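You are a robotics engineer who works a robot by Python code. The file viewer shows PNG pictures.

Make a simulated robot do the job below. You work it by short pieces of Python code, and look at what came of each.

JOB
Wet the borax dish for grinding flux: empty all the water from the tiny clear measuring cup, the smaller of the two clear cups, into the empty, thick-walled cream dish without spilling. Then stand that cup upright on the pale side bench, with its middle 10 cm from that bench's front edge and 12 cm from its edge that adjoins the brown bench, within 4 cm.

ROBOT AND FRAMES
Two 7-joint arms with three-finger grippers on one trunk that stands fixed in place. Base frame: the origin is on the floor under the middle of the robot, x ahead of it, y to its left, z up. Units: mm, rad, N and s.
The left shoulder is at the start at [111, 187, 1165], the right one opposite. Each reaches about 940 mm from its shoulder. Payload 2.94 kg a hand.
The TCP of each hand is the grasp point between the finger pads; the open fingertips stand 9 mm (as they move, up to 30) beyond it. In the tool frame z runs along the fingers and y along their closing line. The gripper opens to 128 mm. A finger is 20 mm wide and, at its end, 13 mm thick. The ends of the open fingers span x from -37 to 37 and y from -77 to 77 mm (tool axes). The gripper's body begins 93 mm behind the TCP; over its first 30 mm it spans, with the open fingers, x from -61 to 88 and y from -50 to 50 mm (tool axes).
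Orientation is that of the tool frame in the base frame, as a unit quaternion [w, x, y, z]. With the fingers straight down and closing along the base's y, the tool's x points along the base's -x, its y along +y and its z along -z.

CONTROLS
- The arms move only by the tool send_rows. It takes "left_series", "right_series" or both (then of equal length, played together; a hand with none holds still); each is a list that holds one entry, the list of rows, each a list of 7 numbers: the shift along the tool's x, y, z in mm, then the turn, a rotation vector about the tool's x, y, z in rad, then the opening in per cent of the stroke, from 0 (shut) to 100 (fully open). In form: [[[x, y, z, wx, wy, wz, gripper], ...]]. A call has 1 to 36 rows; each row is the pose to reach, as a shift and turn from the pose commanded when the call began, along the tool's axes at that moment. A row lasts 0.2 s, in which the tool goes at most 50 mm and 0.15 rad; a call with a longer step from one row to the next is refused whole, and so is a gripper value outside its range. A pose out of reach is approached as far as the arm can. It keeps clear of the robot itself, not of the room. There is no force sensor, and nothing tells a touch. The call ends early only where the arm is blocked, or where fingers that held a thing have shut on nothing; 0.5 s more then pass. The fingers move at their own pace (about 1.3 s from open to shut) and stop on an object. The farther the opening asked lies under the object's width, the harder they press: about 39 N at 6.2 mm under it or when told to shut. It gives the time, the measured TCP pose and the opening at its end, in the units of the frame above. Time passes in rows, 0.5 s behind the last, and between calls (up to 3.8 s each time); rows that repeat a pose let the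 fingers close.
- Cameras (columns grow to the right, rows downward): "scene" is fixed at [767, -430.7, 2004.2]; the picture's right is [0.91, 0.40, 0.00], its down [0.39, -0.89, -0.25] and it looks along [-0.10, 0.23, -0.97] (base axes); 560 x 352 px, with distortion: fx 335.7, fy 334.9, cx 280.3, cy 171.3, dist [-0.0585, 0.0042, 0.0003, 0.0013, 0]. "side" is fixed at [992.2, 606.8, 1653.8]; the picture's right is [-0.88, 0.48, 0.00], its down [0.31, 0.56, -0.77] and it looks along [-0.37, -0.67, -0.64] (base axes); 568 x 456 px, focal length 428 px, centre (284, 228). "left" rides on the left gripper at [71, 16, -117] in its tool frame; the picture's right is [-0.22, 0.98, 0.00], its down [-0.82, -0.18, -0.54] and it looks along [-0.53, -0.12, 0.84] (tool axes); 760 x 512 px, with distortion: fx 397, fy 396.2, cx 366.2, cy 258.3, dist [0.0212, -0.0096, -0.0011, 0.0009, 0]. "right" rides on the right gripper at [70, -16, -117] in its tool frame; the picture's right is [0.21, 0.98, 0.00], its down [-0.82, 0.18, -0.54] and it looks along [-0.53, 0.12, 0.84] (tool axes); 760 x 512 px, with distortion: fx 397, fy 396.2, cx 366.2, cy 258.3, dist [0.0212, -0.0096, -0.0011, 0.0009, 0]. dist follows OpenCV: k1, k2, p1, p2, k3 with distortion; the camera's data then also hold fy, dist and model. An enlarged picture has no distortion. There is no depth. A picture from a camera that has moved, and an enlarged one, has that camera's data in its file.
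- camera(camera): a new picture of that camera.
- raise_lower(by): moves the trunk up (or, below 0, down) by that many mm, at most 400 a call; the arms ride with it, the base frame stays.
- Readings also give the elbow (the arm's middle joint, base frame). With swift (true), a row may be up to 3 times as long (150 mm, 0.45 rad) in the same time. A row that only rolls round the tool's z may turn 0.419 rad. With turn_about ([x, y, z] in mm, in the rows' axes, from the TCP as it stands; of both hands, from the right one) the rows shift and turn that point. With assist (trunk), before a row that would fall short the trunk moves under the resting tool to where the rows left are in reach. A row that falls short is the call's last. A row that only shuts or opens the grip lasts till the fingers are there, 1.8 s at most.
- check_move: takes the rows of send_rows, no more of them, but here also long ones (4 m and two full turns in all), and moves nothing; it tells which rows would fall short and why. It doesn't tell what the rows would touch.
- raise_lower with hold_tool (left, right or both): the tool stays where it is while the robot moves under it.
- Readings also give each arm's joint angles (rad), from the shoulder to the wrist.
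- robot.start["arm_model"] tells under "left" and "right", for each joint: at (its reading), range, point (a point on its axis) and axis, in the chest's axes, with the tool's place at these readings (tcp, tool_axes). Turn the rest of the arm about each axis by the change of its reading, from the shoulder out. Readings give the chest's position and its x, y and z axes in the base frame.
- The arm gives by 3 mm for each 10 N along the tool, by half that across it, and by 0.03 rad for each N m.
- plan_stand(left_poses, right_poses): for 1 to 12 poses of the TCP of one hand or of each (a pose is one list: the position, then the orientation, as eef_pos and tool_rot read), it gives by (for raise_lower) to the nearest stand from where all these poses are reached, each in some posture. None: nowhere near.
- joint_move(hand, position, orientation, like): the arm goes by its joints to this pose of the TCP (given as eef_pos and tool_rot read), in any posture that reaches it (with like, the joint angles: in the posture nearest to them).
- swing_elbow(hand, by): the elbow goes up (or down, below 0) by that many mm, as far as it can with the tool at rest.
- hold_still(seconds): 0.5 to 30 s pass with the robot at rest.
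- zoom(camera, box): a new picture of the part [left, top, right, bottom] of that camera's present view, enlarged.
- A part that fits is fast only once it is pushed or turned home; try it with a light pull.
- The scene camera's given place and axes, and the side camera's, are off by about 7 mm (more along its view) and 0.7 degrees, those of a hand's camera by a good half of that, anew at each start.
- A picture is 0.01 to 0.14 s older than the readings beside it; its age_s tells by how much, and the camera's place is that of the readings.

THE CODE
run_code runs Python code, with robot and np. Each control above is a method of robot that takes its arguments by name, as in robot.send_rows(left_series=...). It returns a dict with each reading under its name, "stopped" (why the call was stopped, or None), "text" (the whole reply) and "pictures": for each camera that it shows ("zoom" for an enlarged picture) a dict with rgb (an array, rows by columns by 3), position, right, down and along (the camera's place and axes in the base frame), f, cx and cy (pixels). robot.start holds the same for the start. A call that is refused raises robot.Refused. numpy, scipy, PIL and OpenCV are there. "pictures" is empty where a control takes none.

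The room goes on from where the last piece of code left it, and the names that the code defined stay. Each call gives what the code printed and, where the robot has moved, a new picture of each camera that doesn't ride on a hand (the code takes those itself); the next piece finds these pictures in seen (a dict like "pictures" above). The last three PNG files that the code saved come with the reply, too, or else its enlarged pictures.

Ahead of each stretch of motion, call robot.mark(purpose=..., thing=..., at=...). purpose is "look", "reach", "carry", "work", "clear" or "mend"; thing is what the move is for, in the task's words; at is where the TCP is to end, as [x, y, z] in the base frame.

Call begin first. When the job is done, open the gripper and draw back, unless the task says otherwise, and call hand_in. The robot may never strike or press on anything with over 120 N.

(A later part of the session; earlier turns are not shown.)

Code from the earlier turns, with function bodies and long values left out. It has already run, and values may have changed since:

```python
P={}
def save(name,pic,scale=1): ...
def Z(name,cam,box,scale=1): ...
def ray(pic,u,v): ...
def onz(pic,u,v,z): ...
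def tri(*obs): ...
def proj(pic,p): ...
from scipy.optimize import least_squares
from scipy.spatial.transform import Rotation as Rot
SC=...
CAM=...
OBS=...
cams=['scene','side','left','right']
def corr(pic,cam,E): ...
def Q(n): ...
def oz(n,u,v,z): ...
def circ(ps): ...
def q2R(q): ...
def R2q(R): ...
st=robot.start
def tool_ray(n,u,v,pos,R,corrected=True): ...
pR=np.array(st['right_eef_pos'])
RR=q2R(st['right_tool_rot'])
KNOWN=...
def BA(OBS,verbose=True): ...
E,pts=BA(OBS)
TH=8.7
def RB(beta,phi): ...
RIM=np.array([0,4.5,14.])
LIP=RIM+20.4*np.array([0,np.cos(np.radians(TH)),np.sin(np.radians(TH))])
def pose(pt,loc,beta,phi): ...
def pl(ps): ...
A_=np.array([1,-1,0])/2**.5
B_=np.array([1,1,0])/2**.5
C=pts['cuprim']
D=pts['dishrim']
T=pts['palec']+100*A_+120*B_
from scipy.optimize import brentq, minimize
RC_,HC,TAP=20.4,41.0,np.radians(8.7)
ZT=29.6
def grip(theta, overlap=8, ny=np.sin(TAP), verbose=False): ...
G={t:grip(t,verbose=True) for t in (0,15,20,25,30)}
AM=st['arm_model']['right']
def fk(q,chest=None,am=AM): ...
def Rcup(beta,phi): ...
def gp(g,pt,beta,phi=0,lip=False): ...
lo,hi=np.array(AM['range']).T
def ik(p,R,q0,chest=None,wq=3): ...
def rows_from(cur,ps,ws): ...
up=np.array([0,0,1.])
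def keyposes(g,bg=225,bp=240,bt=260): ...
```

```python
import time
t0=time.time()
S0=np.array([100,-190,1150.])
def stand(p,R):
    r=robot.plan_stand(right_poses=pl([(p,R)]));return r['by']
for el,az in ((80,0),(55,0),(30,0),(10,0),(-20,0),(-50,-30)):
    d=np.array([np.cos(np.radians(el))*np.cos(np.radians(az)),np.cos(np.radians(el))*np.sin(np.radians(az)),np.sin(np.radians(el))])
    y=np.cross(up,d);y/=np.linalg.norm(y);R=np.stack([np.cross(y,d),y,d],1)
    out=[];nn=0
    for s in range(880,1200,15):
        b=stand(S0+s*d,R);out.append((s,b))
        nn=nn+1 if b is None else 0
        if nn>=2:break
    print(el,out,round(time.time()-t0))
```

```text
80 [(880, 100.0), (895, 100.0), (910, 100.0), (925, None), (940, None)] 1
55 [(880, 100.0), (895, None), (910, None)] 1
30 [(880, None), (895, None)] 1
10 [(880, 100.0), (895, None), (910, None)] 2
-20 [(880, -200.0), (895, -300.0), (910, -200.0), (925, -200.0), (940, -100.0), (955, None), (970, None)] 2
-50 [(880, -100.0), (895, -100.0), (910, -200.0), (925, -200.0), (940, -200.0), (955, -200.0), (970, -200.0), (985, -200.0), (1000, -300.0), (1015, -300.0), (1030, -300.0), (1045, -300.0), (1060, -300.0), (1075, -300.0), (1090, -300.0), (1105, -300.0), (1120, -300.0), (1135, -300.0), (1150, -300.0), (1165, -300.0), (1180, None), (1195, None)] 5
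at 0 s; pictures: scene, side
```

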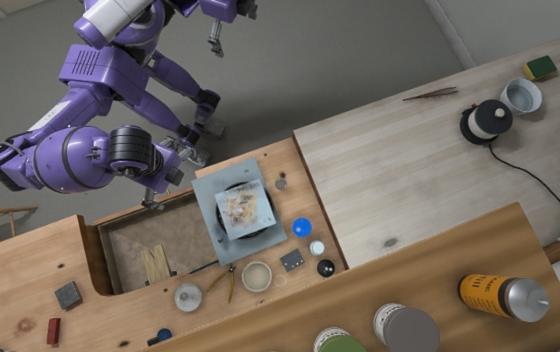

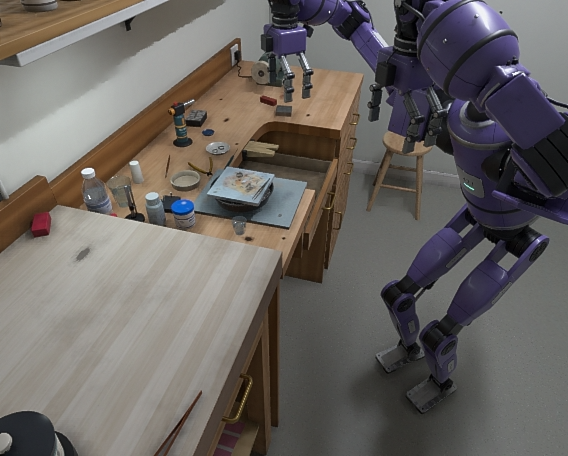

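```python
AX=np.array(AM['axis']);AX/=np.linalg.norm(AX,axis=1)[:,None];PT=np.array(AM['point']);AT=np.array(AM['at'])
TA=Rot.from_matrix(np.array(AM['tool_axes']).T).as_matrix();TCP0=np.array(AM['tcp'])
KS=[np.array([[0,-a[2],a[1]],[a[2],0,-a[0]],[-a[1],a[0],0]]) for a in AX];K2=[k@k for k in KS]
CH=(np.array(st['chest position']),Rot.from_matrix(np.array(st['chest axes']).T).as_matrix())
def fkj(q,ch=None):
    t,R=CH if ch is None else ch
    js=np.zeros((7,3));ax=np.zeros((7,3))
    for i in range(7):
        js[i]=R@PT[i]+t;ax[i]=R@AX[i];d=q[i]-AT[i]
        Ri=np.eye(3)+np.sin(d)*KS[i]+(1-np.cos(d))*K2[i]
        t=R@(PT[i]-Ri@PT[i])+t;R=R@Ri
    p=R@TCP0+t
    return p,R@TA,js,np.r_[np.cross(ax,p-js).T,300*ax.T]
def ik2(p,R,q,ch=None,n=60,m=.03):
    q=np.array(q,float)
    for _ in range(n):
        a,b,js,J=fkj(q,ch);e=np.r_[p-a,300*Rot.from_matrix(R@b.T).as_rotvec()]
        if np.linalg.norm(e)<.05:break
        dq=J.T@np.linalg.solve(J@J.T+100*np.eye(6),e)
        bad=((q<=lo+m+1e-9)&(dq<0))|((q>=hi-m-1e-9)&(dq>0))
        if bad.any():
            J=J*(~bad);dq=J.T@np.linalg.solve(J@J.T+100*np.eye(6),e)
        q=np.clip(q+dq*min(1,.4/max(1e-9,np.abs(dq).max())),lo+m,hi-m)
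    return q,np.linalg.norm(e),js
rng=np.random.default_rng(0)
def sols(p,R,ch=None,N=80):
    out=[]
    for _ in range(N):
        q,e,js=ik2(p,R,rng.uniform(lo,hi),ch)
        if e<.5: out.append((js[3,2],q,js[3]))
    out.sort(key=lambda a:a[0]);o2=[]
    for o in out:
        if all(np.abs(o[1]-b[1]).max()>.3 for b in o2): o2.append(o)
    return o2
ks=keyposes(G[25])
for i in (1,2,4,5,6,7,8,10,11):
    print(i)
    for z,q,e in sols(*ks[i]): print('   ',q.round(2),e.round())
```

```text
.56  1.23  0.8 ] [ 318. -460. 1290.]
    [ 2.52  0.35  2.08  1.3   1.23  0.99 -0.56] [ 452. -148. 1291.]
    [ 2.67  1.42 -2.34  1.29  1.7  -1.13 -2.35] [ 320. -446. 1315.]
    [ 2.6   0.41  2.21  1.29 -2.08 -0.89  2.64] [ 441. -161. 1319.]
    [-0.4   2.53  0.54  1.11 -1.14  1.04  0.66] [ 320. -403. 1321.]
    [-0.39  2.54  0.52  1.11  2.02 -1.03 -2.48] [ 320. -401. 1323.]
    [ 2.77  1.36 -2.54  1.29 -1.33  1.05  0.77] [ 323. -430. 1336.]
    [ 2.71  0.51  2.4   1.29  0.79  0.77 -0.38] [ 424. -187. 1353.]
5
    [ 1.3   0.77  0.69  1.33  0.49 -1.86 -2.88] [ 369. -386.  973.]
    [ 1.33  0.73  0.74  1.34 -2.72  1.89  0.22] [ 378. -374.  974.]
    [ 1.08  1.15  0.24  1.32  1.09 -1.54 -2.55] [ 293. -486. 1022.]
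    [ 1.06  1.22  0.16  1.32 -1.96  1.46  0.62] [ 282. -499. 1039.]
    [ 1.07  1.48 -0.21  1.32  1.51 -1.19 -2.46] [ 254. -527. 1112.]
    [ 1.14  1.57 -0.41  1.33 -1.5   1.09  0.68] [ 248. -531. 1142.]
    [ 1.25  1.63 -0.61  1.33  1.73 -1.01 -2.47] [ 246. -531. 1165.]
    [ 2.13  0.46  1.77  1.35 -0.96 -1.62  2.46] [ 477. -218. 1166.]
    [ 1.34  1.67 -0.75  1.34 -1.35  0.97  0.66] [ 246. -530. 1178.]
    [ 1.52  1.7  -1.    1.34  1.86 -0.91 -2.5 ] [ 246. -528. 1196.]
    [ 1.84  1.73 -1.41  1.35 -1.18  0.84  0.61] [ 247. -523. 1219.]
    [ 1.89  1.73 -1.47  1.35  1.97 -0.83 -2.53] [ 248. -522. 1223.]
    [-1.05  2.14  1.41  1.18  2.09 -0.8  -2.61] [ 250. -505. 1231.]
    [-1.02  2.14  1.37  1.18 -1.04  0.8   0.52] [ 250. -505. 1233.]
    [ 2.35  0.53  2.04  1.35  1.9   1.39 -0.8 ] [ 467. -226. 1241.]
    [-0.8   2.16  1.07  1.19  2.23 -0.75 -2.66] [ 253. -499. 1248.]
    [ 2.61  1.66 -2.4   1.34  2.26 -0.67 -2.68] [ 259. -502. 1274.]
    [-0.49  2.24  0.6   1.2  -0.63  0.67  0.35] [ 263. -482. 1276.]
    [ 2.63  1.66 -2.44  1.33 -0.86  0.66  0.45] [ 260. -501. 1277.]
    [-0.34  2.35  0.26  1.21 -0.28  0.6   0.14] [ 277. -457. 1304.]
    [-0.3   2.51 -0.02  1.21  0.21  0.6  -0.16] [ 300. -420. 1328.]
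    [ 2.69  0.84  2.54  1.33 -1.82 -0.9   2.32] [ 405. -302. 1348.]
6
    [ 1.14  0.81  0.82  1.26 -2.19  1.68  0.36] [ 324. -416.  947.]
    [ 1.19  0.76  0.89  1.26  0.85 -1.73 -2.83] [ 339. -400.  947.]
    [ 1.02  0.92  0.65  1.25  1.17 -1.53 -2.7 ] [ 291. -451.  956.]
    [ 0.89  1.09  0.44  1.25 -1.7   1.32  0.5 ] [ 253. -492.  986.]
    [ 1.64  0.57  1.44  1.27  0.04 -1.96  2.97] [ 435. -305. 1020.]
    [ 0.81  1.27  0.24  1.24  1.7  -1.12 -2.64] [ 227. -522. 1029.]
    [ 0.79  1.31  0.18  1.24 -1.37  1.07  0.49] [ 223. -527. 1042.]
    [ 1.85  0.57  1.69  1.27 -0.33 -1.93  2.73] [ 459. -285. 1080.]
    [ 0.77  1.51 -0.1   1.24  2.11 -0.87 -2.75] [ 211. -543. 1102.]
    [ 0.78  1.53 -0.13  1.24 -1.    0.86  0.38] [ 210. -543. 1107.]
    [ 2.01  0.61  1.89  1.27  2.53  1.85 -0.59] [ 466. -282. 1134.]
    [ 0.91  1.67 -0.46  1.25 -0.69  0.74  0.24] [ 212. -544. 1153.]
    [ 1.02  1.71 -0.65  1.25  2.57 -0.71 -2.97] [ 215. -542. 1169.]
    [ 2.2   0.69  2.12  1.26  2.22  1.69 -0.75] [ 461. -293. 1200.]
    [ 2.2   0.7   2.12  1.26 -0.93 -1.69  2.39] [ 461. -293. 1200.]
    [ 1.61  1.78 -1.41  1.27 -0.28  0.65 -0.02] [ 225. -534. 1208.]
    [-1.12  2.1   1.21  1.11 -0.06  0.67 -0.15] [ 234. -516. 1221.]
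    [-0.67  2.18  0.57  1.13  0.31  0.69 -0.35] [ 251. -500. 1249.]
    [ 2.47  1.71 -2.49  1.25  0.14  0.64 -0.31] [ 247. -515. 1253.]
    [-0.62  2.2   0.47  1.13 -2.74 -0.7   2.74] [ 255. -495. 1255.]
    [-0.52  2.28  0.25  1.14  0.61  0.74 -0.51] [ 269. -481. 1270.]
    [-0.48  2.42 -0.02  1.14 -2.2  -0.85  2.48] [ 297. -451. 1287.]
    [-0.48  2.43 -0.05  1.14  0.98  0.86 -0.68] [ 300. -447. 1288.]
    [ 2.5   0.96  2.53  1.25  1.7   1.31 -0.9 ] [ 411. -352. 1291.]
7
    [ 1.12  0.75  1.01  1.15  1.15 -1.62 -2.83] [ 319. -404.  929.]
    [ 0.94  0.88  0.74  1.14  1.48 -1.4  -2.77] [ 270. -450.  935.]
    [ 1.3   0.66  1.25  1.15  0.83 -1.8  -2.95] [ 364. -367.  946.]
    [ 0.87  0.97  0.61  1.14 -1.5   1.29  0.37] [ 249. -472.  948.]
    [ 0.74  1.16  0.33  1.13 -1.12  1.06  0.3 ] [ 215. -512.  992.]
    [ 0.73  1.18  0.31  1.13  2.07 -1.04 -2.85] [ 213. -515.  998.]
    [ 0.68  1.32  0.11  1.13 -0.79  0.92  0.18] [ 202. -533. 1036.]
    [ 0.68  1.33  0.09  1.13  2.38 -0.91 -2.97] [ 201. -534. 1039.]
    [ 0.7   1.49 -0.19  1.13 -0.38  0.81 -0.02] [ 200. -544. 1088.]
    [ 0.81  1.61 -0.51  1.13 -0.04  0.78 -0.21] [ 207. -545. 1127.]
    [ 1.99  0.76  2.16  1.15  2.6   1.91 -0.57] [ 449. -332. 1136.]
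    [ 2.02  0.77  2.2   1.15 -0.6  -1.9   2.54] [ 449. -335. 1145.]
    [ 1.3   1.72 -1.25  1.15  0.37  0.81 -0.45] [ 227. -538. 1174.]
    [ 1.63  1.73 -1.68  1.16  0.51  0.84 -0.54] [ 238. -532. 1192.]
    [-1.12  2.2   0.86  0.98  0.81  0.95 -0.63] [ 259. -505. 1206.]
    [-1.12  2.2   0.86  0.98 -2.33 -0.95  2.51] [ 259. -505. 1206.]
    [ 2.21  0.95  2.5   1.14  2.11  1.7  -0.79] [ 426. -370. 1210.]
    [ 2.06  1.69 -2.26  1.15  0.73  0.91 -0.66] [ 257. -520. 1216.]
    [-0.9   2.28  0.44  0.99 -2.07 -1.05  2.43] [ 281. -487. 1223.]
    [-0.86  2.33  0.3   0.99  1.17  1.09 -0.74] [ 290. -479. 1228.]
    [-0.82  2.54 -0.14  1.    1.59  1.31 -0.78] [ 336. -435. 1233.]
8
    [ 1.03  0.75  1.    1.    1.61 -1.46 -2.85] [ 294. -413.  914.]
    [ 1.08  0.72  1.08  1.   -1.63  1.52  0.3 ] [ 307. -403.  916.]
    [ 0.9   0.85  0.76  0.99 -1.23  1.29  0.26] [ 259. -445.  921.]
    [ 0.9   0.85  0.75  0.99  1.93 -1.29 -2.88] [ 258. -447.  921.]
    [ 1.2   0.67  1.29  1.    1.27 -1.66 -2.87] [ 339. -380.  927.]
    [ 1.24  0.66  1.35  1.   -1.95  1.7   0.26] [ 348. -373.  932.]
    [ 0.79  0.98  0.5   0.99  2.25 -1.14 -2.97] [ 230. -478.  943.]
    [ 0.76  1.03  0.42  0.98 -0.77  1.1   0.13] [ 223. -488.  953.]
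    [ 0.7   1.2   0.11  0.98 -0.33  1.   -0.06] [ 207. -516.  996.]
    [ 0.7   1.32 -0.13  0.98 -0.02  0.98 -0.21] [ 206. -530. 1030.]
    [ 0.76  1.44 -0.42  0.98 -2.83 -0.99  2.77] [ 212. -537. 1066.]
    [ 0.82  1.48 -0.57  0.99  0.44  1.01 -0.43] [ 217. -538. 1081.]
    [ 1.05  1.57 -1.03  1.   -2.41 -1.09  2.58] [ 234. -536. 1116.]
    [ 1.94  0.93  2.54  0.99 -0.51 -1.97  2.65] [ 422. -384. 1129.]
    [ 1.94  0.93  2.54  0.99  2.63  1.97 -0.49] [ 422. -384. 1129.]
    [ 1.37  1.61 -1.54  1.    0.96  1.18 -0.65] [ 254. -529. 1143.]
    [ 1.72  1.57 -2.1   1.    1.19  1.29 -0.72] [ 280. -515. 1166.]
    [ 1.9   1.51 -2.45  0.99  1.36  1.39 -0.75] [ 301. -502. 1178.]
10
    [ 1.86 -0.05  0.34  1.15 -0.56 -1.97 -2.97] [ 433.  -42. 1055.]
    [ 1.87 -0.07  0.37  1.15  2.54  1.96  0.15] [ 431.  -36. 1057.]
    [ 1.98 -0.24  0.75  1.16  2.17  1.8  -0.01] [ 406.   17. 1081.]
    [ 1.93  0.49 -0.61  1.16  0.62 -1.95 -2.32] [ 477. -195. 1116.]
    [ 2.05  0.62 -0.91  1.16 -2.22  1.83  0.96] [ 477. -222. 1162.]
    [ 2.05  0.62 -0.93  1.16  0.94 -1.82 -2.18] [ 477. -223. 1164.]
    [ 2.2   0.7  -1.24  1.17  1.2  -1.66 -2.09] [ 471. -235. 1214.]
    [ 2.3   0.72 -1.44  1.17 -1.79  1.56  1.08] [ 465. -235. 1245.]
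    [ 2.64 -0.33  2.13  1.16  1.23  1.17 -0.09] [ 352.   74. 1247.]
    [ 2.47  0.72 -1.78  1.17  1.6  -1.38 -2.04] [ 451. -222. 1295.]
    [ 2.59  0.68 -2.    1.16 -1.36  1.26  1.08] [ 439. -205. 1325.]
    [ 2.73  0.58 -2.33  1.16 -1.07  1.08  1.01] [ 419. -167. 1361.]
    [ 2.74  0.57 -2.35  1.16  2.09 -1.07 -2.14] [ 417. -165. 1362.]
11
    [1.74 0.05 0.11 1.19 2.83 1.98 0.32] [ 436.  -82. 1018.]
    [ 1.77 -0.09  0.34  1.19 -0.58 -1.91 -2.97] [ 420.  -39. 1022.]
    [ 1.81 -0.17  0.5   1.19  2.4   1.85  0.09] [ 409.  -14. 1030.]
    [ 1.99 -0.35  0.97  1.2   2.01  1.64 -0.06] [ 383.   43. 1073.]
    [ 1.84  0.47 -0.58  1.2   0.54 -1.92 -2.32] [ 471. -197. 1078.]
    [ 1.99  0.63 -0.98  1.2   0.93 -1.75 -2.13] [ 476. -232. 1141.]
    [ 2.02  0.65 -1.04  1.2  -2.15  1.72  1.03] [ 476. -235. 1152.]
    [ 2.19  0.71 -1.36  1.21  1.24 -1.56 -2.03] [ 471. -241. 1206.]
    [ 2.2   0.72 -1.4   1.21 -1.87  1.54  1.12] [ 471. -241. 1212.]
    [ 2.63 -0.34  2.24  1.2   1.19  1.05 -0.08] [ 352.   77. 1238.]
    [ 2.69  0.55 -2.37  1.2   2.05 -0.99 -2.07] [ 428. -162. 1344.]
    [ 2.74  0.49 -2.52  1.2  -0.92  0.91  1.01] [ 418. -139. 1356.]
at 0 s; pictures: none, as the robot has not moved
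```

```python
O=pts['palec'].copy();O[2]=0
def ab(p): p=np.array(p)-O; return np.stack([p@A_,p@B_,p[...,2]],-1)
print('cup',ab(C).round(),'dish',ab(D).round())
for k in ('boardc1','boardc3','matc1','matc3','bluelid','fluxcap','thirdhand','cone','bigcup','ring','pivot','bur1'): print(k,ab(pts[k]).round())
def tr(*o): return tri(*[(Q(n),u/SC.get(n,1),v/SC.get(n,1)) for n,u,v in o])
print('cutout',[ab(oz('scene0',u,v,901)).round() for u,v in[(83,215),(104,293),(125,294),(215,265),(196,172)]])
p,e=tr(('scene0',160,245),('side0',557,291));print('pin tip',ab(p).round(),e)
p,e=tr(('scene0',143,251),('side0',557,291));print('pin tip',ab(p).round(),e)
print('saucer',ab(oz('scC',163,645,912)).round(),'torch',ab(oz('side0',365,285,903)).round())
print('pan',circ([ab(oz('scC',u,v,952)) for u,v in [(278,290),(516,270),(390,169),(400,405)]]))
p,e=tr(('sdA',826,518),('L0',167,119));print('drawer',ab(p).round(),e)
# shelf edge
def plane(n,p1,p2):
    s=SC.get(n,1);o,d1=ray(Q(n),p1[0]/s,p1[1]/s);_,d2=ray(Q(n),p2[0]/s,p2[1]/s);return o,np.cross(d1,d2)
o,nrm=plane('scC',(400,700),(1120,424));o2,d=ray(Q('shelf'),340/2,128/2);print('shelf edge',ab(o2+d*((o-o2)@nrm)/(d@nrm)).round())
for z,q,e in sols(*ks[2]):
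    if q[5]<0 and q[0]>0: print('   ',q.round(2),e.round())
def ik_elbow(p,R,q,ez):
    def r(q):
        a,b,js,_=fkj(q);return np.r_[a-p,300*Rot.from_matrix(b@R.T).as_rotvec(),.3*(js[3,2]-ez)]
    s=least_squares(r,q);return s.x,np.linalg.norm(s.fun),fkj(s.x)[2]
g=G[25]
for b in (200,215,230,245):
  for ez in (1000,1060):
    q=np.array([1.08,1.15,.24,1.32,1.09,-1.54,-2.4])
    for h,phi in ((110,0),(50,35),(30,80),(45,102)):
        q,e,js=ik_elbow(*gp(g,D+h*up,b,phi,True),q,ez+(100 if phi==0 else 50 if phi==35 else 0))
        print(b,ez,phi,q.round(2),round(e,1),'wrist',ab(js[5]).round(),'elbow',ab(js[3]).round())
```

```text
cup [ 150. -100.  942.] dish [ 396. -273.  920.]
boardc1 [ 116. -159.  964.]
boardc3 [ 266. -309.  965.]
matc1 [  24. -149.  911.]
matc3 [ 328. -367.  911.]
bluelid [306. -89. 964.]
fluxcap [380. -69. 995.]
thirdhand [ 449.  -60. 1017.]
cone [ 545. -240.  969.]
bigcup [ 521. -123.  976.]
ring [ 212. -271.  972.]
pivot [ 349. -341.  908.]
bur1 [ 392. -174.  933.]
cutout [array([  10., -759.,  901.]), array([ 279., -750.,  901.]), array([ 305., -685.,  901.]), array([ 317., -387.,  901.]), array([   3., -353.,  901.])]
pin tip [ 187. -535.  927.] [14.3, 14.3]
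pin tip [ 193. -597.  898.] [1.8, 1.8]
saucer [ 382. -494.  912.] torch [ 527. -507.  903.]
pan (array([ 191.8, -236.5]), np.float64(92.4), array([ 0.3,  0.3, -0.4, -0.3]))
drawer [   5. -306.  772.] [6.2, 6.2]
shelf edge [ 429.   19. 1438.]
    [ 1.72  1.04 -0.93  1.71  1.04 -1.97 -1.49] [ 416. -390. 1108.]
    [ 2.05  1.14 -1.42  1.71  1.29 -1.71 -1.37] [ 414. -392. 1196.]
    [ 2.37  1.12 -1.88  1.71  1.47 -1.46 -1.33] [ 410. -369. 1270.]
    [ 2.76 -0.21  2.52  1.7  -2.18 -0.74 -2.93] [ 356.   54. 1289.]
    [ 2.7   0.95 -2.41  1.7   1.73 -1.13 -1.34] [ 401. -304. 1352.]
200 1000 0 [ 1.73  0.84  0.03  0.83 -0.03 -1.99 -2.32] 0.0 wrist [ 322. -173. 1252.] elbow [  75. -345. 1100.]
200 1000 35 [ 1.15  1.23 -0.07  1.46  0.81 -1.52 -1.66] 0.0 wrist [ 264. -298. 1186.] elbow [  78. -545. 1050.]
200 1000 80 [ 0.46  1.22  0.23  1.74  0.6  -0.56 -1.1 ] 0.0 wrist [ 209. -416. 1047.] elbow [   2. -678. 1000.]
200 1000 102 [ 0.36  1.23  0.12  1.71 -0.68 -0.3   0.32] 0.0 wrist [ 200. -435.  976.] elbow [ -12. -697. 1000.]
200 1060 0 [ 1.85  1.12 -0.77  0.84  0.79 -1.87 -2.01] 0.0 wrist [ 322. -173. 1252.] elbow [  93. -403. 1160.]
200 1060 35 [ 1.23  1.43 -0.38  1.47  1.01 -1.35 -1.53] 0.0 wrist [ 264. -298. 1186.] elbow [  81. -572. 1110.]
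200 1060 80 [ 0.41  1.41  0.11  1.74  0.45 -0.46 -0.74] 0.0 wrist [ 209. -416. 1047.] elbow [  15. -691. 1060.]
200 1060 102 [ 0.35  1.42 -0.04  1.71 -0.89 -0.45  0.72] 0.0 wrist [ 200. -435.  976.] elbow [   9. -700. 1060.]
215 1000 0 [ 1.63  1.05 -0.27  1.06  0.47 -1.95 -2.32] 0.0 wrist [ 299. -195. 1252.] elbow [  92. -414. 1100.]
215 1000 35 [ 1.07  1.26  0.01  1.45  0.97 -1.43 -1.95] 0.0 wrist [ 275. -331. 1186.] elbow [  73. -565. 1050.]
215 1000 80 [ 0.46  1.22  0.31  1.58  1.43 -0.49 -1.98] 0.0 wrist [ 252. -459. 1047.] elbow [   1. -680. 1000.]
215 1000 102 [ 0.37  1.23  0.19  1.52  0.09  0.2  -0.44] 0.0 wrist [ 249. -480.  976.] elbow [ -10. -695. 1000.]
215 1060 0 [ 1.79  1.24 -0.8   1.06  0.93 -1.79 -2.13] 0.0 wrist [ 299. -195. 1252.] elbow [  98. -450. 1160.]
215 1060 35 [ 1.12  1.46 -0.28  1.45  1.18 -1.24 -1.84] 0.0 wrist [ 275. -331. 1186.] elbow [  75. -592. 1110.]
215 1060 80 [ 0.38  1.4   0.17  1.58  1.59 -0.28 -1.95] 0.0 wrist [ 252. -459. 1047.] elbow [  12. -696. 1060.]
215 1060 102 [ 0.34  1.42 -0.    1.52  1.    0.31 -1.16] 0.0 wrist [ 249. -480.  976.] elbow [   8. -701. 1060.]
230 1000 0 [ 1.54  1.16 -0.31  1.21  0.68 -1.87 -2.45] 0.0 wrist [ 282. -223. 1252.] elbow [  96. -459. 1100.]
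230 1000 35 [ 1.04  1.27  0.08  1.39  1.14 -1.4  -2.27] 0.0 wrist [ 294. -361. 1186.] elbow [  70. -574. 1050.]
230 1000 80 [ 0.57  1.21  0.31  1.34  1.99 -0.75 -2.64] 0.0 wrist [ 306. -490. 1047.] elbow [  16. -657. 1000.]
230 1000 102 [ 0.51  1.23  0.16  1.24  2.87 -0.65 -3.24] 0.0 wrist [ 307. -511.  976.] elbow [   9. -668. 1000.]
230 1060 0 [ 1.71  1.34 -0.77  1.22  1.03 -1.7  -2.3 ] 0.0 wrist [ 282. -223. 1252.] elbow [  98. -490. 1160.]
230 1060 35 [ 1.06  1.48 -0.21  1.39  1.37 -1.19 -2.2 ] 0.0 wrist [ 294. -361. 1186.] elbow [  71. -602. 1110.]
230 1060 80 [ 0.5   1.41  0.1   1.34  2.41 -0.58 -2.85] 0.0 wrist [ 306. -490. 1047.] elbow [  25. -677. 1060.]
230 1060 102 [ 0.51  1.43 -0.13  1.24  3.44 -0.65 -3.59] 0.0 wrist [ 307. -511.  976.] elbow [  25. -676. 1060.]
245 1000 0 [ 1.45  1.24 -0.28  1.32  0.84 -1.79 -2.63] 0.0 wrist [ 273. -254. 1252.] elbow [  94. -496. 1100.]
245 1000 35 [ 1.06  1.26  0.12  1.28  1.28 -1.44 -2.62] 0.0 wrist [ 321. -384. 1186.] elbow [  72. -568. 1050.]
245 1000 80 [ 0.83  1.17  0.31  1.    2.05 -1.19 -2.94] 0.0 wrist [ 365. -506. 1047.] elbow [  44. -600. 1000.]
245 1000 102 [ 0.82  1.18  0.11  0.83  2.66 -1.18 -3.16] 0.0 wrist [ 372. -526.  976.] elbow [  44. -601. 1000.]
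245 1060 0 [ 1.62  1.42 -0.7   1.33  1.12 -1.6  -2.51] 0.0 wrist [ 273. -254. 1252.] elbow [  94. -524. 1160.]
245 1060 35 [ 1.08  1.47 -0.2   1.28  1.57 -1.22 -2.59] 0.0 wrist [ 321. -384. 1186.] elbow [  72. -599. 1110.]
245 1060 80 [ 0.79  1.39 -0.09  1.    2.55 -1.01 -3.12] 0.0 wrist [ 365. -506. 1047.] elbow [  51. -630. 1060.]
245 1060 102 [ 0.88  1.4  -0.46  0.84  3.28 -1.13 -3.42] 0.0 wrist [ 372. -526.  976.] elbow [  58. -616. 1060.]
at 0 s; pictures: none, as the robot has not moved
```

```python
def mirror(g):
    n=g['n']*[-1,1,1];ey=np.array([0,1.,0])-n*n[1];ey/=np.linalg.norm(ey);ex=np.cross(ey,n)
    return dict(n=n,M=np.stack([ex,ey,n],1),rim=g['rim']*[-1,1,1],w=g['w'])
def spout(g,delta):
    # re-base the cup frame so that its ey is the pour direction, delta degrees from the thumb toward the far side
    ex,ey,n=g['M'].T;d=-ey*np.cos(np.radians(delta))+ex*np.sin(np.radians(delta))
    return dict(n=n,M=np.stack([np.cross(d,n),d,n],1),rim=g['rim'],w=g['w'])
g2=mirror(G[25]);gs=spout(g2,72)
# grasp: two fingers at azimuth 45 -> hand leans toward the bench's front edge
for bg in (45,60,75):
    p,R=gp(g2,C,bg);print(bg,'tool z',R[:,2].round(2),'pour azimuth',np.degrees(np.arctan2(*(R@gs['M'][:,1])[[1,0]]))%360)
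    for ez in (1100,1150,1200):
        for h in (0,90):
            q,e,js=ik_elbow(*gp(g2,C+h*up,bg),np.array([1.7,1.1,-.9,1.7,1.2,-1.8,1.5]),ez+h/2);print('  ',ez,h,q.round(2),round(e,1))
for b in (205,220,230,240):
  for ez in (1000,1060):
    q=np.array([1.5,1.15,-.3,1.32,0.8,-1.8,2])
    for h,phi,db in ((110,0,30),(50,35,0),(30,80,0),(45,102,0)):
        q,e,js=ik_elbow(*gp(gs,D+h*up,b+db,phi,True),q,ez+(100 if phi==0 else 60 if phi==35 else 0))
        print(b,ez,phi,q.round(2),round(e,1),'wrist',ab(js[5]).round(),'elbow',ab(js[3]).round())
for bt in (75,90,105):
    for h in (41,100):
        q,e,js=ik_elbow(*gp(g2,T+h*up,bt),np.array([2,.6,-.9,1.2,1,-1.8,1]),1170);print('place',bt,h,q.round(2),round(e,1))
ks=[gp(g2,C+110*up,60),gp(g2,C,60),gp(g2,C+90*up,60),gp(gs,D+110*up,260,0,True),gp(gs,D+50*up,230,35,True),gp(gs,D+35*up,230,60,True),gp(gs,D+30*up,230,80,True),gp(gs,D+45*up,230,102,True),gp(gs,D+110*up,250,30,True),gp(g2,T+80*up,90),gp(g2,T+41*up,90)]
r=robot.check_move(right_series=[rows_from((pR,RR),ks,[40]*len(ks))]);print(r)
```

```text
45 tool z [ 0.4  -0.21 -0.89] pour azimuth 297.0
   1100 0 [ 1.55  1.21 -0.78  1.93  1.03 -1.73  1.78] 0.0
   1100 90 [ 1.73  1.23 -0.76  1.89  1.16 -1.85  1.74] 0.0
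   1150 0 [ 1.74  1.3  -1.05  1.94  1.13 -1.59  1.86] 0.0
   1150 90 [ 1.92  1.33 -1.04  1.9   1.27 -1.69  1.8 ] 0.0
   1200 0 [ 1.98  1.35 -1.37  1.94  1.21 -1.44  1.92] 0.0
   1200 90 [ 2.18  1.38 -1.39  1.9   1.36 -1.54  1.84] 0.0
60 tool z [ 0.44 -0.1  -0.89] pour azimuth 312.0
   1100 0 [ 1.48  1.27 -0.72  1.96  1.07 -1.59  1.51] 0.0
   1100 90 [ 1.66  1.3  -0.7   1.92  1.22 -1.71  1.47] 0.0
   1150 0 [ 1.67  1.37 -0.99  1.97  1.16 -1.45  1.58] 0.0
   1150 90 [ 1.87  1.4  -1.    1.93  1.31 -1.56  1.52] 0.0
   1200 0 [ 1.93  1.43 -1.34  1.98  1.22 -1.31  1.64] 0.0
   1200 90 [ 2.16  1.46 -1.38  1.94  1.39 -1.4   1.56] 0.0
75 tool z [ 0.45  0.02 -0.89] pour azimuth 327.0
   1100 0 [ 1.41  1.32 -0.64  1.96  1.16 -1.47  1.21] 0.0
   1100 90 [ 1.6   1.36 -0.64  1.92  1.3  -1.59  1.18] 0.0
   1150 0 [ 1.6   1.42 -0.93  1.96  1.23 -1.32  1.27] 0.0
   1150 90 [ 1.82  1.47 -0.96  1.93  1.39 -1.43  1.22] 0.0
   1200 0 [ 1.89  1.49 -1.31  1.97  1.29 -1.17  1.32] 0.0
   1200 90 [ 2.15  1.52 -1.39  1.93  1.47 -1.27  1.24] 0.0
205 1000 0 [ 1.68  0.95 -0.18  0.94  0.26 -2.05  1.67] 0.0 wrist [ 307. -175. 1252.] elbow [  85. -378. 1100.]
205 1000 35 [ 1.38  1.11 -0.03  1.17  0.76 -1.79  2.45] 0.0 wrist [ 317. -282. 1216.] elbow [  88. -475. 1060.]
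205 1000 80 [ 0.61  1.21  0.33  1.57  1.24 -0.88  2.63] 0.0 wrist [ 261. -436. 1099.] elbow [  20. -650. 1000.]
205 1000 102 [ 0.39  1.22  0.32  1.59  1.68 -0.33  2.36] 0.0 wrist [ 247. -475. 1028.] elbow [  -9. -693. 1000.]
205 1060 0 [ 1.83  1.17 -0.8   0.95  0.86 -1.91  1.92] 0.0 wrist [ 307. -175. 1252.] elbow [  96. -421. 1160.]
205 1060 35 [ 1.47  1.33 -0.48  1.17  1.14 -1.59  2.59] 0.0 wrist [ 317. -282. 1216.] elbow [  94. -516. 1120.]
205 1060 80 [ 0.52  1.4   0.19  1.56  1.39 -0.68  2.71] 0.0 wrist [ 261. -436. 1099.] elbow [  26. -675. 1060.]
205 1060 102 [ 0.31  1.4   0.18  1.58  2.17 -0.14  2.05] 0.0 wrist [ 247. -475. 1028.] elbow [   4. -706. 1060.]
220 1000 0 [ 1.59  1.1  -0.31  1.15  0.57 -1.99  1.6 ] 0.0 wrist [ 285. -201. 1252.] elbow [  94. -434. 1100.]
220 1000 35 [ 1.35  1.13 -0.    1.17  0.86 -1.77  2.19] 0.0 wrist [ 322. -302. 1216.] elbow [  88. -488. 1060.]
220 1000 80 [ 0.7   1.19  0.36  1.36  1.58 -1.03  2.14] 0.0 wrist [ 308. -465. 1099.] elbow [  31. -630. 1000.]
220 1000 102 [ 0.52  1.22  0.3   1.32  2.26 -0.69  1.71] 0.0 wrist [ 305. -506. 1028.] elbow [  10. -668. 1000.]
220 1060 0 [ 1.76  1.29 -0.8   1.16  0.97 -1.83  1.78] 0.0 wrist [ 285. -201. 1252.] elbow [  98. -467. 1160.]
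220 1060 35 [ 1.43  1.36 -0.44  1.17  1.24 -1.55  2.32] 0.0 wrist [ 322. -302. 1216.] elbow [  92. -529. 1120.]
220 1060 80 [ 0.61  1.39  0.16  1.36  1.87 -0.81  2.09] 0.0 wrist [ 308. -465. 1099.] elbow [  35. -660. 1060.]
220 1060 102 [ 0.45  1.41  0.09  1.32  2.75 -0.57  1.42] 0.0 wrist [ 305. -506. 1028.] elbow [  20. -684. 1060.]
230 1000 0 [ 1.53  1.17 -0.32  1.25  0.69 -1.93  1.5 ] 0.0 wrist [ 274. -221. 1252.] elbow [  96. -464. 1100.]
230 1000 35 [ 1.34  1.14  0.03  1.15  0.91 -1.77  2.01] 0.0 wrist [ 329. -314. 1216.] elbow [  88. -492. 1060.]
230 1000 80 [ 0.83  1.16  0.37  1.18  1.66 -1.23  1.88] 0.0 wrist [ 343. -478. 1099.] elbow [  44. -600. 1000.]
230 1000 102 [ 0.69  1.2   0.28  1.09  2.3  -1.01  1.57] 0.0 wrist [ 347. -519. 1028.] elbow [  30. -632. 1000.]
230 1060 0 [ 1.7   1.35 -0.77  1.26  1.02 -1.76  1.66] 0.0 wrist [ 274. -221. 1252.] elbow [  97. -494. 1160.]
230 1060 35 [ 1.41  1.37 -0.42  1.16  1.3  -1.54  2.12] 0.0 wrist [ 329. -314. 1216.] elbow [  91. -534. 1120.]
230 1060 80 [ 0.75  1.38  0.08  1.17  2.04 -1.    1.8 ] 0.0 wrist [ 343. -478. 1099.] elbow [  48. -637. 1060.]
230 1060 102 [ 0.65  1.41 -0.06  1.09  2.79 -0.88  1.34] 0.0 wrist [ 347. -519. 1028.] elbow [  39. -654. 1060.]
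240 1000 0 [ 1.46  1.23 -0.3   1.33  0.78 -1.87  1.39] 0.0 wrist [ 267. -243. 1252.] elbow [  95. -491. 1100.]
240 1000 35 [ 1.34  1.13  0.06  1.12  0.95 -1.78  1.81] 0.0 wrist [ 337. -325. 1216.] elbow [  88. -491. 1060.]
240 1000 80 [ 1.05  1.07  0.5   0.95  1.5  -1.54  1.64] 0.0 wrist [ 379. -484. 1099.] elbow [  62. -541. 1000.]
240 1000 102 [ 0.97  1.11  0.39  0.78  2.04 -1.42  1.48] 0.0 wrist [ 390. -524. 1028.] elbow [  56. -564. 1000.]
240 1060 0 [ 1.64  1.41 -0.72  1.34  1.07 -1.69  1.52] 0.0 wrist [ 267. -243. 1252.] elbow [  94. -518. 1160.]
240 1060 35 [ 1.4   1.37 -0.4   1.12  1.35 -1.54  1.92] 0.0 wrist [ 337. -325. 1216.] elbow [  91. -535. 1120.]
240 1060 80 [ 0.95  1.34  0.    0.95  2.08 -1.25  1.58] 0.0 wrist [ 379. -484. 1099.] elbow [  65. -599. 1060.]
240 1060 102 [ 0.94  1.36 -0.24  0.77  2.74 -1.23  1.28] 0.0 wrist [ 390. -524. 1028.] elbow [  63. -602. 1060.]
place 75 41 [ 2.02  0.86 -1.14  1.39  1.2  -1.45  1.27] 0.0
place 75 100 [ 2.02  0.81 -0.94  1.33  1.14 -1.62  1.19] 0.0
place 90 41 [ 2.01  0.91 -1.13  1.39  1.31 -1.35  0.97] 0.0
place 90 100 [ 2.    0.86 -0.93  1.34  1.25 -1.53  0.91] 0.0
place 105 41 [ 2.    0.94 -1.13  1.34  1.44 -1.28  0.64] 0.0
place 105 100 [ 2.    0.88 -0.92  1.29  1.37 -1.47  0.6 ] 0.0
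{'stopped': None, 'text': 'right hand would fall short: row 7, 8, 9, 10, 11 (row 7: joint 1, 5 at its end (1 is at the shoulder); short by 6.0 mm and 0.192 rad; the last pose is in reach with the trunk moved by 50.0 mm; with assist the robot looks for a place from which the rows are in reach)', 'right hand would fall short': 'row 7, 8, 9, 10, 11 (row 7: joint 1, 5 at its end (1 is at the shoulder); short by 6.0 mm and 0.192 rad; the last pose is in reach with the trunk moved by 50.0 mm; with assist the robot looks for a place from which the rows are in reach)', 'pictures': {}}
at 0 s; pictures: scene, side
```

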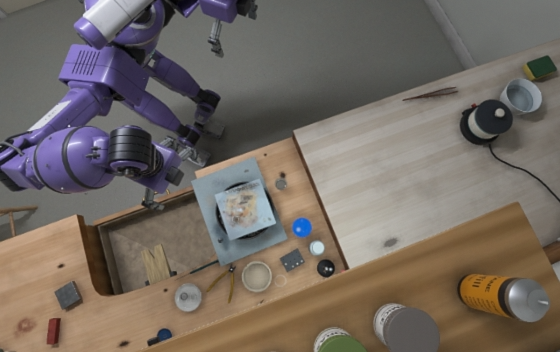

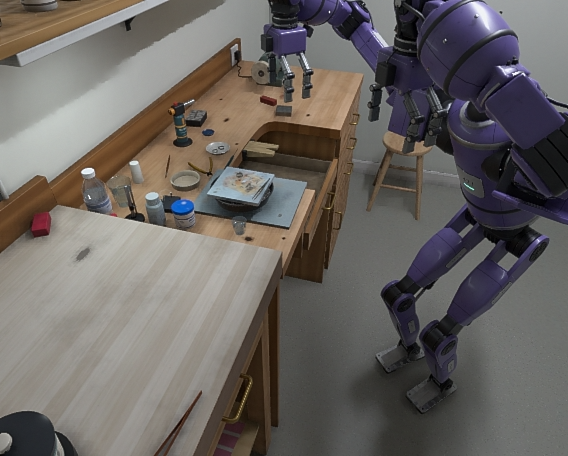

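```python
# pan rim from several views
for z in (948,952,955):
    print(z,circ([oz('scC',u,v,z) for u,v in [(278,290),(516,270),(390,169),(400,405)]]),circ([oz('RC',u,v,z) for u,v in [(419,500),(804,535),(480,663),(700,678)]]),circ([oz('sdA',u,v,z) for u,v in [(75,175),(557,165),(130,90)]]))
print([np.linalg.norm(oz('cup_scene',u,v,952)[:2]-C[:2]).round(1) for u,v in [(128,340),(170,382),(205,425),(235,475),(257,522)]])
PAN=circ([oz('scC',u,v,952) for u,v in [(278,290),(516,270),(390,169),(400,405)]])
def box(x0,x1,y0,y1,z0,z1,s=5):
    g=np.stack(np.meshgrid(*[np.linspace(a,b,max(2,int(abs(b-a)/s)+1)) for a,b in((x0,x1),(y0,y1),(z0,z1))]),-1).reshape(-1,3);return g
def handpts(w):
    L=56;ky=w/2+9;kz=-93.6+np.sqrt(L*L-(ky-29.5)**2);zt=kz+67.5;out=[]
    for xc,s in((27,1),(-27,1),(0,-1)):
        out.append(box(xc-10,xc+10,s*w/2,s*(w/2+13),kz,zt,4))
        for z in (kz,kz+36): out.append(box(xc-12.5,xc+12.5,s*(ky-7),s*(ky+8.5),z-6,z+6,4))
        for t in np.linspace(0,1,8):
            y=29.5+t*(ky-29.5);z=-93.6+t*(kz+93.6);out.append(box(xc-10,xc+10,s*(y-9),s*(y+9),z,z+.1,6))
    out+=[box(-43,43,-50,50,-156,-93,10),box(-61,-43,-15,15,-137,-103,8),box(43,90,-38,8,-150,-105,8),box(-35,35,-35,35,-200,-156,12),box(-52,52,-52,52,-280,-200,12)]
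    return np.concatenate(out)
def sdbox(p,a0,a1,b0,b1,z0,z1):
    d=np.maximum(np.array([a0,b0,z0])-p,p-np.array([a1,b1,z1]));return np.linalg.norm(np.maximum(d,0),axis=1)+np.minimum(d.max(1),0)
def sdcyl(p,a,b,r,z1):
    d=np.stack([np.hypot(p[:,0]-a,p[:,1]-b)-r,p[:,2]-z1],1);return np.linalg.norm(np.maximum(d,0),axis=1)+np.minimum(d.max(1),0)
pa=ab(np.r_[PAN[0],0])
OBST={'bench1':lambda p:sdbox(p,0,620,-355,0,850,901),'bench2':lambda p:sdbox(p,295,620,-1300,0,850,901),'bench3':lambda p:sdbox(p,0,620,-1300,-745,850,901),'pin':lambda p:sdbox(p,185,320,-610,-535,850,910),
'pale':lambda p:sdbox(p,0,640,0,1200,800,959),'mat':lambda p:sdbox(p,24,329,-377,-148,900,912),'board':lambda p:sdbox(p,116,267,-309,-158.5,952,965),'tweez':lambda p:sdbox(p,115,135,-282,-162,960,972),'ring':lambda p:sdcyl(p,212,-271,12,973),
'pan':lambda p:sdcyl(p,pa[0],pa[1],PAN[1],953),'blue':lambda p:sdcyl(p,306,-89,31,965),'flux':lambda p:sdcyl(p,380,-69,25,996),'third':lambda p:sdcyl(p,446,-66,25,1022),'cone':lambda p:sdcyl(p,545,-240,19,970),'big':lambda p:sdcyl(p,521,-123,36,977),'bottle':lambda p:sdcyl(p,570,-65,33,1035),
'burs':lambda p:sdbox(p,368,420,-186,-118,900,937),'dish':lambda p:sdcyl(p,396,-273,46.5,921),'pliers':lambda p:sdbox(p,330,450,-440,-325,900,912),'saucer':lambda p:sdcyl(p,382,-494,42,916),'torch':lambda p:sdcyl(p,527,-507,60,1060),'shelf':lambda p:sdbox(p,425,700,-1300,500,1380,1440)}
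def clear(p,R,w,k=3,extra=None):
    h=handpts(w)
    if extra is not None: h=np.r_[h,extra]
    x=ab(h@R.T+p);return sorted([(round(float(f(x).min()),1),n) for n,f in OBST.items()])[:k]
for bg in range(-30,140,15):
    p,R=gp(g2,C,bg)
    q,e,js=ik_elbow(p,R,np.array([1.7,1.1,-.9,1.7,1.2,-1.8,1.5]),1150)
    print(bg,clear(p,R,42),clear(p-15*R[:,2],R,42,1),q.round(2))
```

```text
948 (array([ 597.2, -353.7]), np.float64(92.7), array([ 0.3,  0.3, -0.4, -0.3])) (array([ 603.8, -354.9]), np.float64(93.4), array([-1.2,  1.2,  1.9, -2. ])) (array([ 594.3, -363.8]), np.float64(92.5), array([-0., -0., -0.]))
952 (array([ 597.9, -354. ]), np.float64(92.4), array([ 0.3,  0.3, -0.4, -0.3])) (array([ 601.4, -355.4]), np.float64(92.4), array([-1.2,  1.2,  1.9, -1.9])) (array([ 596.5, -358.3]), np.float64(92.0), array([ 0., -0., -0.]))
955 (array([ 598.3, -354.2]), np.float64(92.1), array([ 0.3,  0.3, -0.4, -0.3])) (array([ 599.6, -355.7]), np.float64(91.7), array([-1.2,  1.2,  1.8, -1.9])) (array([ 598.2, -354.2]), np.float64(91.6), array([-0., -0., -0.]))
[np.float64(57.3), np.float64(52.4), np.float64(51.5), np.float64(55.3), np.float64(61.5)]
-30 [(11.3, 'bench1'), (11.8, 'pan'), (26.3, 'board')] [(18.4, 'pan')] [ 1.93  0.96 -1.19  1.39  1.32 -2.02  2.93]
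-15 [(11.3, 'bench1'), (18.6, 'pan'), (20.7, 'mat')] [(23.9, 'pan')] [ 1.91  1.02 -1.18  1.53  1.26 -1.97  2.74]
0 [(11.3, 'bench1'), (16.7, 'mat'), (23.2, 'board')] [(24.7, 'bench1')] [ 1.88  1.08 -1.16  1.66  1.2  -1.9   2.55]
15 [(11.3, 'bench1'), (14.8, 'mat'), (16.1, 'pan')] [(18.2, 'board')] [ 1.84  1.15 -1.14  1.78  1.16 -1.82  2.34]
30 [(11.1, 'pan'), (11.3, 'bench1'), (13.5, 'board')] [(13.3, 'board')] [ 1.8   1.22 -1.1   1.87  1.13 -1.71  2.11]
45 [(6.2, 'pan'), (11.0, 'board'), (11.3, 'bench1')] [(10.1, 'pan')] [ 1.74  1.3  -1.05  1.94  1.13 -1.59  1.86]
60 [(4.7, 'pan'), (5.2, 'board'), (6.3, 'tweez')] [(6.0, 'board')] [ 1.67  1.37 -0.99  1.97  1.16 -1.45  1.58]
75 [(2.6, 'pan'), (3.7, 'board'), (9.5, 'tweez')] [(1.5, 'pan')] [ 1.6   1.42 -0.93  1.96  1.23 -1.32  1.27]
90 [(0.7, 'pan'), (4.0, 'board'), (11.3, 'bench1')] [(-0.3, 'pan')] [ 1.54  1.46 -0.88  1.92  1.35 -1.21  0.92]
105 [(3.8, 'pan'), (7.6, 'board'), (11.3, 'bench1')] [(1.0, 'pan')] [ 1.52  1.48 -0.85  1.85  1.51 -1.15  0.55]
120 [(7.7, 'board'), (7.7, 'tweez'), (11.3, 'bench1')] [(7.6, 'pan')] [ 1.53  1.47 -0.87  1.76  1.67 -1.15  0.17]
135 [(2.4, 'board'), (2.9, 'tweez'), (11.3, 'bench1')] [(4.7, 'board')] [ 1.58  1.44 -0.91  1.64  1.82 -1.21 -0.2 ]
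at 0 s; pictures: none, as the robot has not moved
```

```python
BG=17
pg,Rg=gp(g2,C,BG);ppre=pg-90*Rg[:,2]
for ez in (1150,1180,1210):
    q,e,js=ik_elbow(ppre,Rg,np.array([1.9,1.2,-1.1,1.8,1.2,-1.8,2.3]),ez);print(ez,q.round(2),e,js[3].round(),js[5].round())
qpre,e,js=ik_elbow(ppre,Rg,q,1180)
for t in np.linspace(0,1,11):
    p,R,js,_=fkj(AT+t*(qpre-AT));print(round(t,1),p.round(),R[:,2].round(2),js[3].round(),js[5].round(),clear(p,R,128,2))
print(ppre,R2q(Rg))
```

```text
1150 [ 1.85  1.07 -0.9   1.83  1.18 -2.07  2.31] 4.242288197431337e-12 [ 420. -388. 1150.] [ 572. -102. 1245.]
1180 [ 1.96  1.12 -1.06  1.83  1.26 -1.98  2.35] 2.5807069068771474e-13 [ 415. -393. 1180.] [ 572. -102. 1245.]
1210 [ 2.07  1.16 -1.22  1.83  1.33 -1.89  2.38] 2.7773733815460634e-13 [ 410. -395. 1210.] [ 572. -102. 1245.]
0.0 [ 447. -382. 1210.] [ 0.  0. -1.] [ 158. -504. 1323.] [ 447. -382. 1448.] [(231.1, 'tweez'), (238.0, 'board')]
0.1 [ 456. -406. 1180.] [ 0.    0.01 -1.  ] [ 164. -521. 1290.] [ 456. -410. 1418.] [(200.1, 'tweez'), (206.8, 'board')]
0.2 [ 469. -419. 1147.] [-0.    0.02 -1.  ] [ 177. -532. 1258.] [ 470. -424. 1385.] [(167.3, 'tweez'), (172.8, 'ring')]
0.3 [ 487. -419. 1113.] [-0.01  0.02 -1.  ] [ 197. -537. 1227.] [ 490. -424. 1351.] [(133.1, 'ring'), (133.6, 'tweez')]
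0.4 [ 507. -408. 1083.] [-0.02  0.01 -1.  ] [ 223. -535. 1201.] [ 512. -409. 1321.] [(99.1, 'ring'), (101.2, 'tweez')]
0.5 [ 530. -386. 1057.] [-0.02 -0.03 -1.  ] [ 254. -526. 1179.] [ 535. -380. 1294.] [(72.6, 'tweez'), (73.6, 'ring')]
0.6 [ 554. -356. 1037.] [-0.01 -0.07 -1.  ] [ 288. -511. 1165.] [ 556. -339. 1274.] [(49.8, 'tweez'), (56.7, 'board')]
0.7 [ 577. -320. 1024.] [ 0.02 -0.14 -0.99] [ 323. -489. 1157.] [ 573. -287. 1260.] [(35.6, 'tweez'), (42.2, 'board')]
0.8 [ 598. -279. 1019.] [ 0.07 -0.21 -0.97] [ 357. -462. 1157.] [ 581. -228. 1251.] [(38.2, 'tweez'), (45.3, 'board')]
0.9 [ 618. -235. 1022.] [ 0.15 -0.29 -0.94] [ 388. -430. 1165.] [ 582. -165. 1247.] [(42.4, 'tweez'), (49.3, 'board')]
1.0 [ 633. -190. 1032.] [ 0.26 -0.37 -0.89] [ 415. -393. 1180.] [ 572. -102. 1245.] [(56.7, 'tweez'), (61.7, 'pale')]
[ 633.29051005 -189.52669343 1031.88230444] [0.21963160233860682, 0.5920576521928028, 0.7721824788554228, -0.0704550571841134]
at 0 s; pictures: none, as the robot has not moved
```

```python
BG=24
pg,Rg=gp(g2,C,BG);_,Rpre=gp(g2,C,42);ppre=pg-125*Rpre[:,2]
qpre,e,js=ik_elbow(ppre,Rpre,qpre,1215);print(qpre.round(2),ppre.round())
cl=[clear(*fkj(AT+t*(qpre-AT))[:2],128,1)[0] for t in np.linspace(0,1,15)];print(min(cl))
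assert min(cl)[0]>45 and qpre[5]>-1.85
robot.mark(purpose='reach',thing='tiny clear measuring cup',at=[float(v) for v in pg])
r=robot.joint_move(hand='right',position=[float(v) for v in ppre],orientation=R2q(Rpre),like=[float(v) for v in qpre])
print(r['text']);last=r
save('R1',robot.camera(camera='right')['pictures']['right']);CAM['R1']='right'
```

```text
[ 2.02  1.32 -1.07  2.03  1.35 -1.79  2.  ] [ 607. -195. 1063.]
(66.0, 'tweez')
Traceback (most recent call last):
  File "code22", line 8, in <module>
    r=robot.joint_move(hand='right',position=[float(v) for v in ppre],orientation=R2q(Rpre),like=[float(v) for v in qpre])
Refused: it found no way there; nothing moved
at 0 s; pictures: scene, side
```

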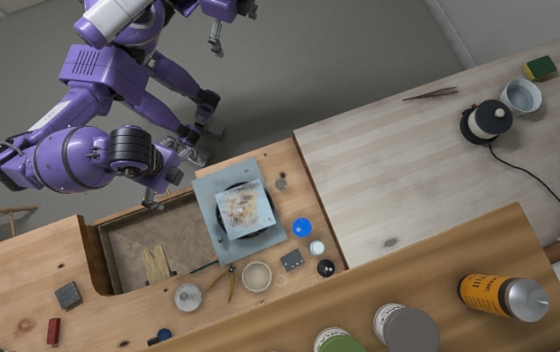

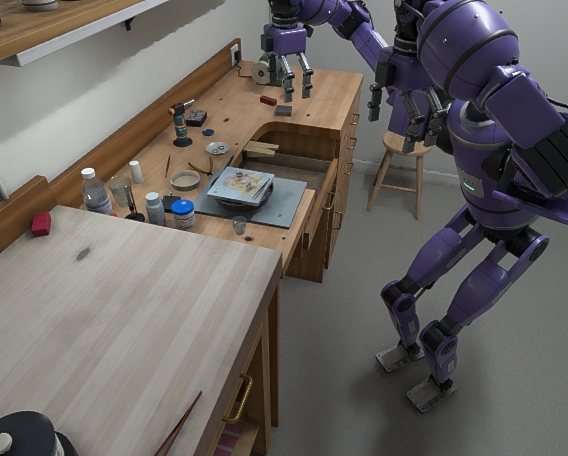

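```python
from scipy.spatial.transform import Slerp
Rpre=Slerp([0,1],Rot.from_matrix([RR,Rg]))(.62).as_matrix();ppre=np.array([612,-262,1062.])
qpre,e,js=ik_elbow(ppre,Rpre,qpre,1215);print(qpre.round(2),js[3].round(),js[5].round())
cl=[clear(*fkj(AT+t*(qpre-AT))[:2],128,1)[0] for t in np.linspace(0,1,15)];print(min(cl))
assert min(cl)[0]>45 and qpre[5]>-1.9
r=robot.joint_move(hand='right',position=[float(v) for v in ppre],orientation=R2q(Rpre),like=[float(v) for v in qpre])
print(r['text']);last=r
save('R1',robot.camera(camera='right')['pictures']['right']);CAM['R1']='right'
```

```text
[ 1.96  1.43 -1.03  1.88  1.5  -1.76  1.62] [ 339. -470. 1215.] [ 555. -222. 1289.]
(75.1, 'tweez')
Traceback (most recent call last):
  File "code23", line 7, in <module>
    r=robot.joint_move(hand='right',position=[float(v) for v in ppre],orientation=R2q(Rpre),like=[float(v) for v in qpre])
Refused: it found no way there; nothing moved
at 0 s; pictures: scene, side
```

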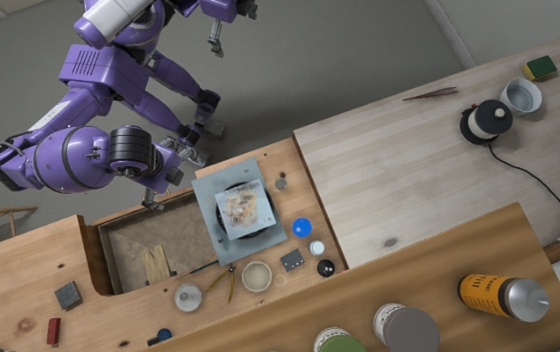

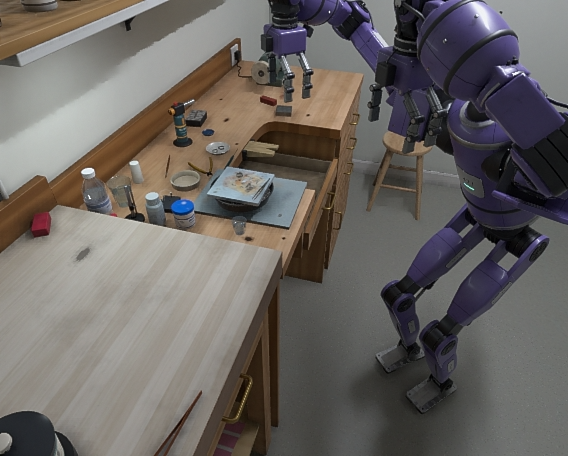

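```python
print('pre',stand(ppre,Rpre),'grasp',stand(pg,Rg),'now',stand(pR,RR))
def job(bp=230,pre=[]):
    return pre+[(ppre,Rpre),(pg-60*Rg[:,2],Rg),(pg,Rg),gp(g2,C+90*up,BG),gp(gs,D+110*up,260,0,True),gp(gs,D+50*up,bp+5,35,True),gp(gs,D+35*up,bp,60,True),gp(gs,D+30*up,bp,80,True),gp(gs,D+45*up,bp,102,True),gp(gs,D+110*up,250,30,True),gp(g2,T+80*up,90),gp(g2,T+41*up,90)]
ks=job()
print([stand(*k) for k in ks])
def chk(cur,ks):
    try: return robot.check_move(right_series=[rows_from(cur,ks,[40]*len(ks))])['text']
    except robot.Refused as e: return 'refused '+str(e)
for bp in (190,205,220,235): print(bp,chk((pR,RR),job(bp)))
for via in ([450,-400,1060],[420,-450,1060],[500,-480,1080]):
    print(via,chk((pR,RR),job(230,[(np.array(via,float),RR)])))
```

```text
pre 0.0 grasp 0.0 now 0.0
[0.0, -100.0, 0.0, 0.0, 0.0, 0.0, 0.0, -100.0, -200.0, 0.0, 100.0, 100.0]
190 right hand would fall short: row 2, 3, 4, 7, 11, 12 (row 2: joint 2 at its end (1 is at the shoulder); short by 6.0 mm and 0.035 rad; the last pose is in reach with the trunk moved by 50.0 mm; with assist the robot looks for a place from which the rows are in reach)
205 right hand would fall short: row 2, 3, 4, 9, 10, 11, 12 (row 2: joint 2 at its end (1 is at the shoulder); short by 6.0 mm and 0.035 rad; the last pose is in reach with the trunk moved by 50.0 mm; with assist the robot looks for a place from which the rows are in reach)
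220 right hand would fall short: row 2, 3, 4, 8, 9, 10, 11, 12 (row 2: joint 2 at its end (1 is at the shoulder); short by 6.0 mm and 0.035 rad; the last pose is in reach with the trunk moved by 50.0 mm; with assist the robot looks for a place from which the rows are in reach)
235 right hand would fall short: row 2, 3, 4, 8, 9, 10, 11, 12 (row 2: joint 2 at its end (1 is at the shoulder); short by 6.0 mm and 0.035 rad; the last pose is in reach with the trunk moved by 50.0 mm; with assist the robot looks for a place from which the rows are in reach)
[450, -400, 1060] right hand would fall short: row 3, 4, 9, 10, 11, 12, 13 (row 3: joint 2 at its end (1 is at the shoulder); short by 5.0 mm and 0.035 rad; the last pose is in reach with the trunk moved by 50.0 mm; with assist the robot looks for a place from which the rows are in reach)
[420, -450, 1060] right hand would fall short: row 3, 4, 9, 10, 11, 12, 13 (row 3: joint 2 at its end (1 is at the shoulder); short by 5.0 mm and 0.035 rad; the last pose is in reach with the trunk moved by 50.0 mm; with assist the robot looks for a place from which the rows are in reach)
[500, -480, 1080] right hand would fall short: row 3, 4, 9, 10, 11, 12, 13 (row 3: joint 2 at its end (1 is at the shoulder); short by 5.0 mm and 0.035 rad; the last pose is in reach with the trunk moved by 50.0 mm; with assist the robot looks for a place from which the rows are in reach)
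at 0 s; pictures: scene, side
```

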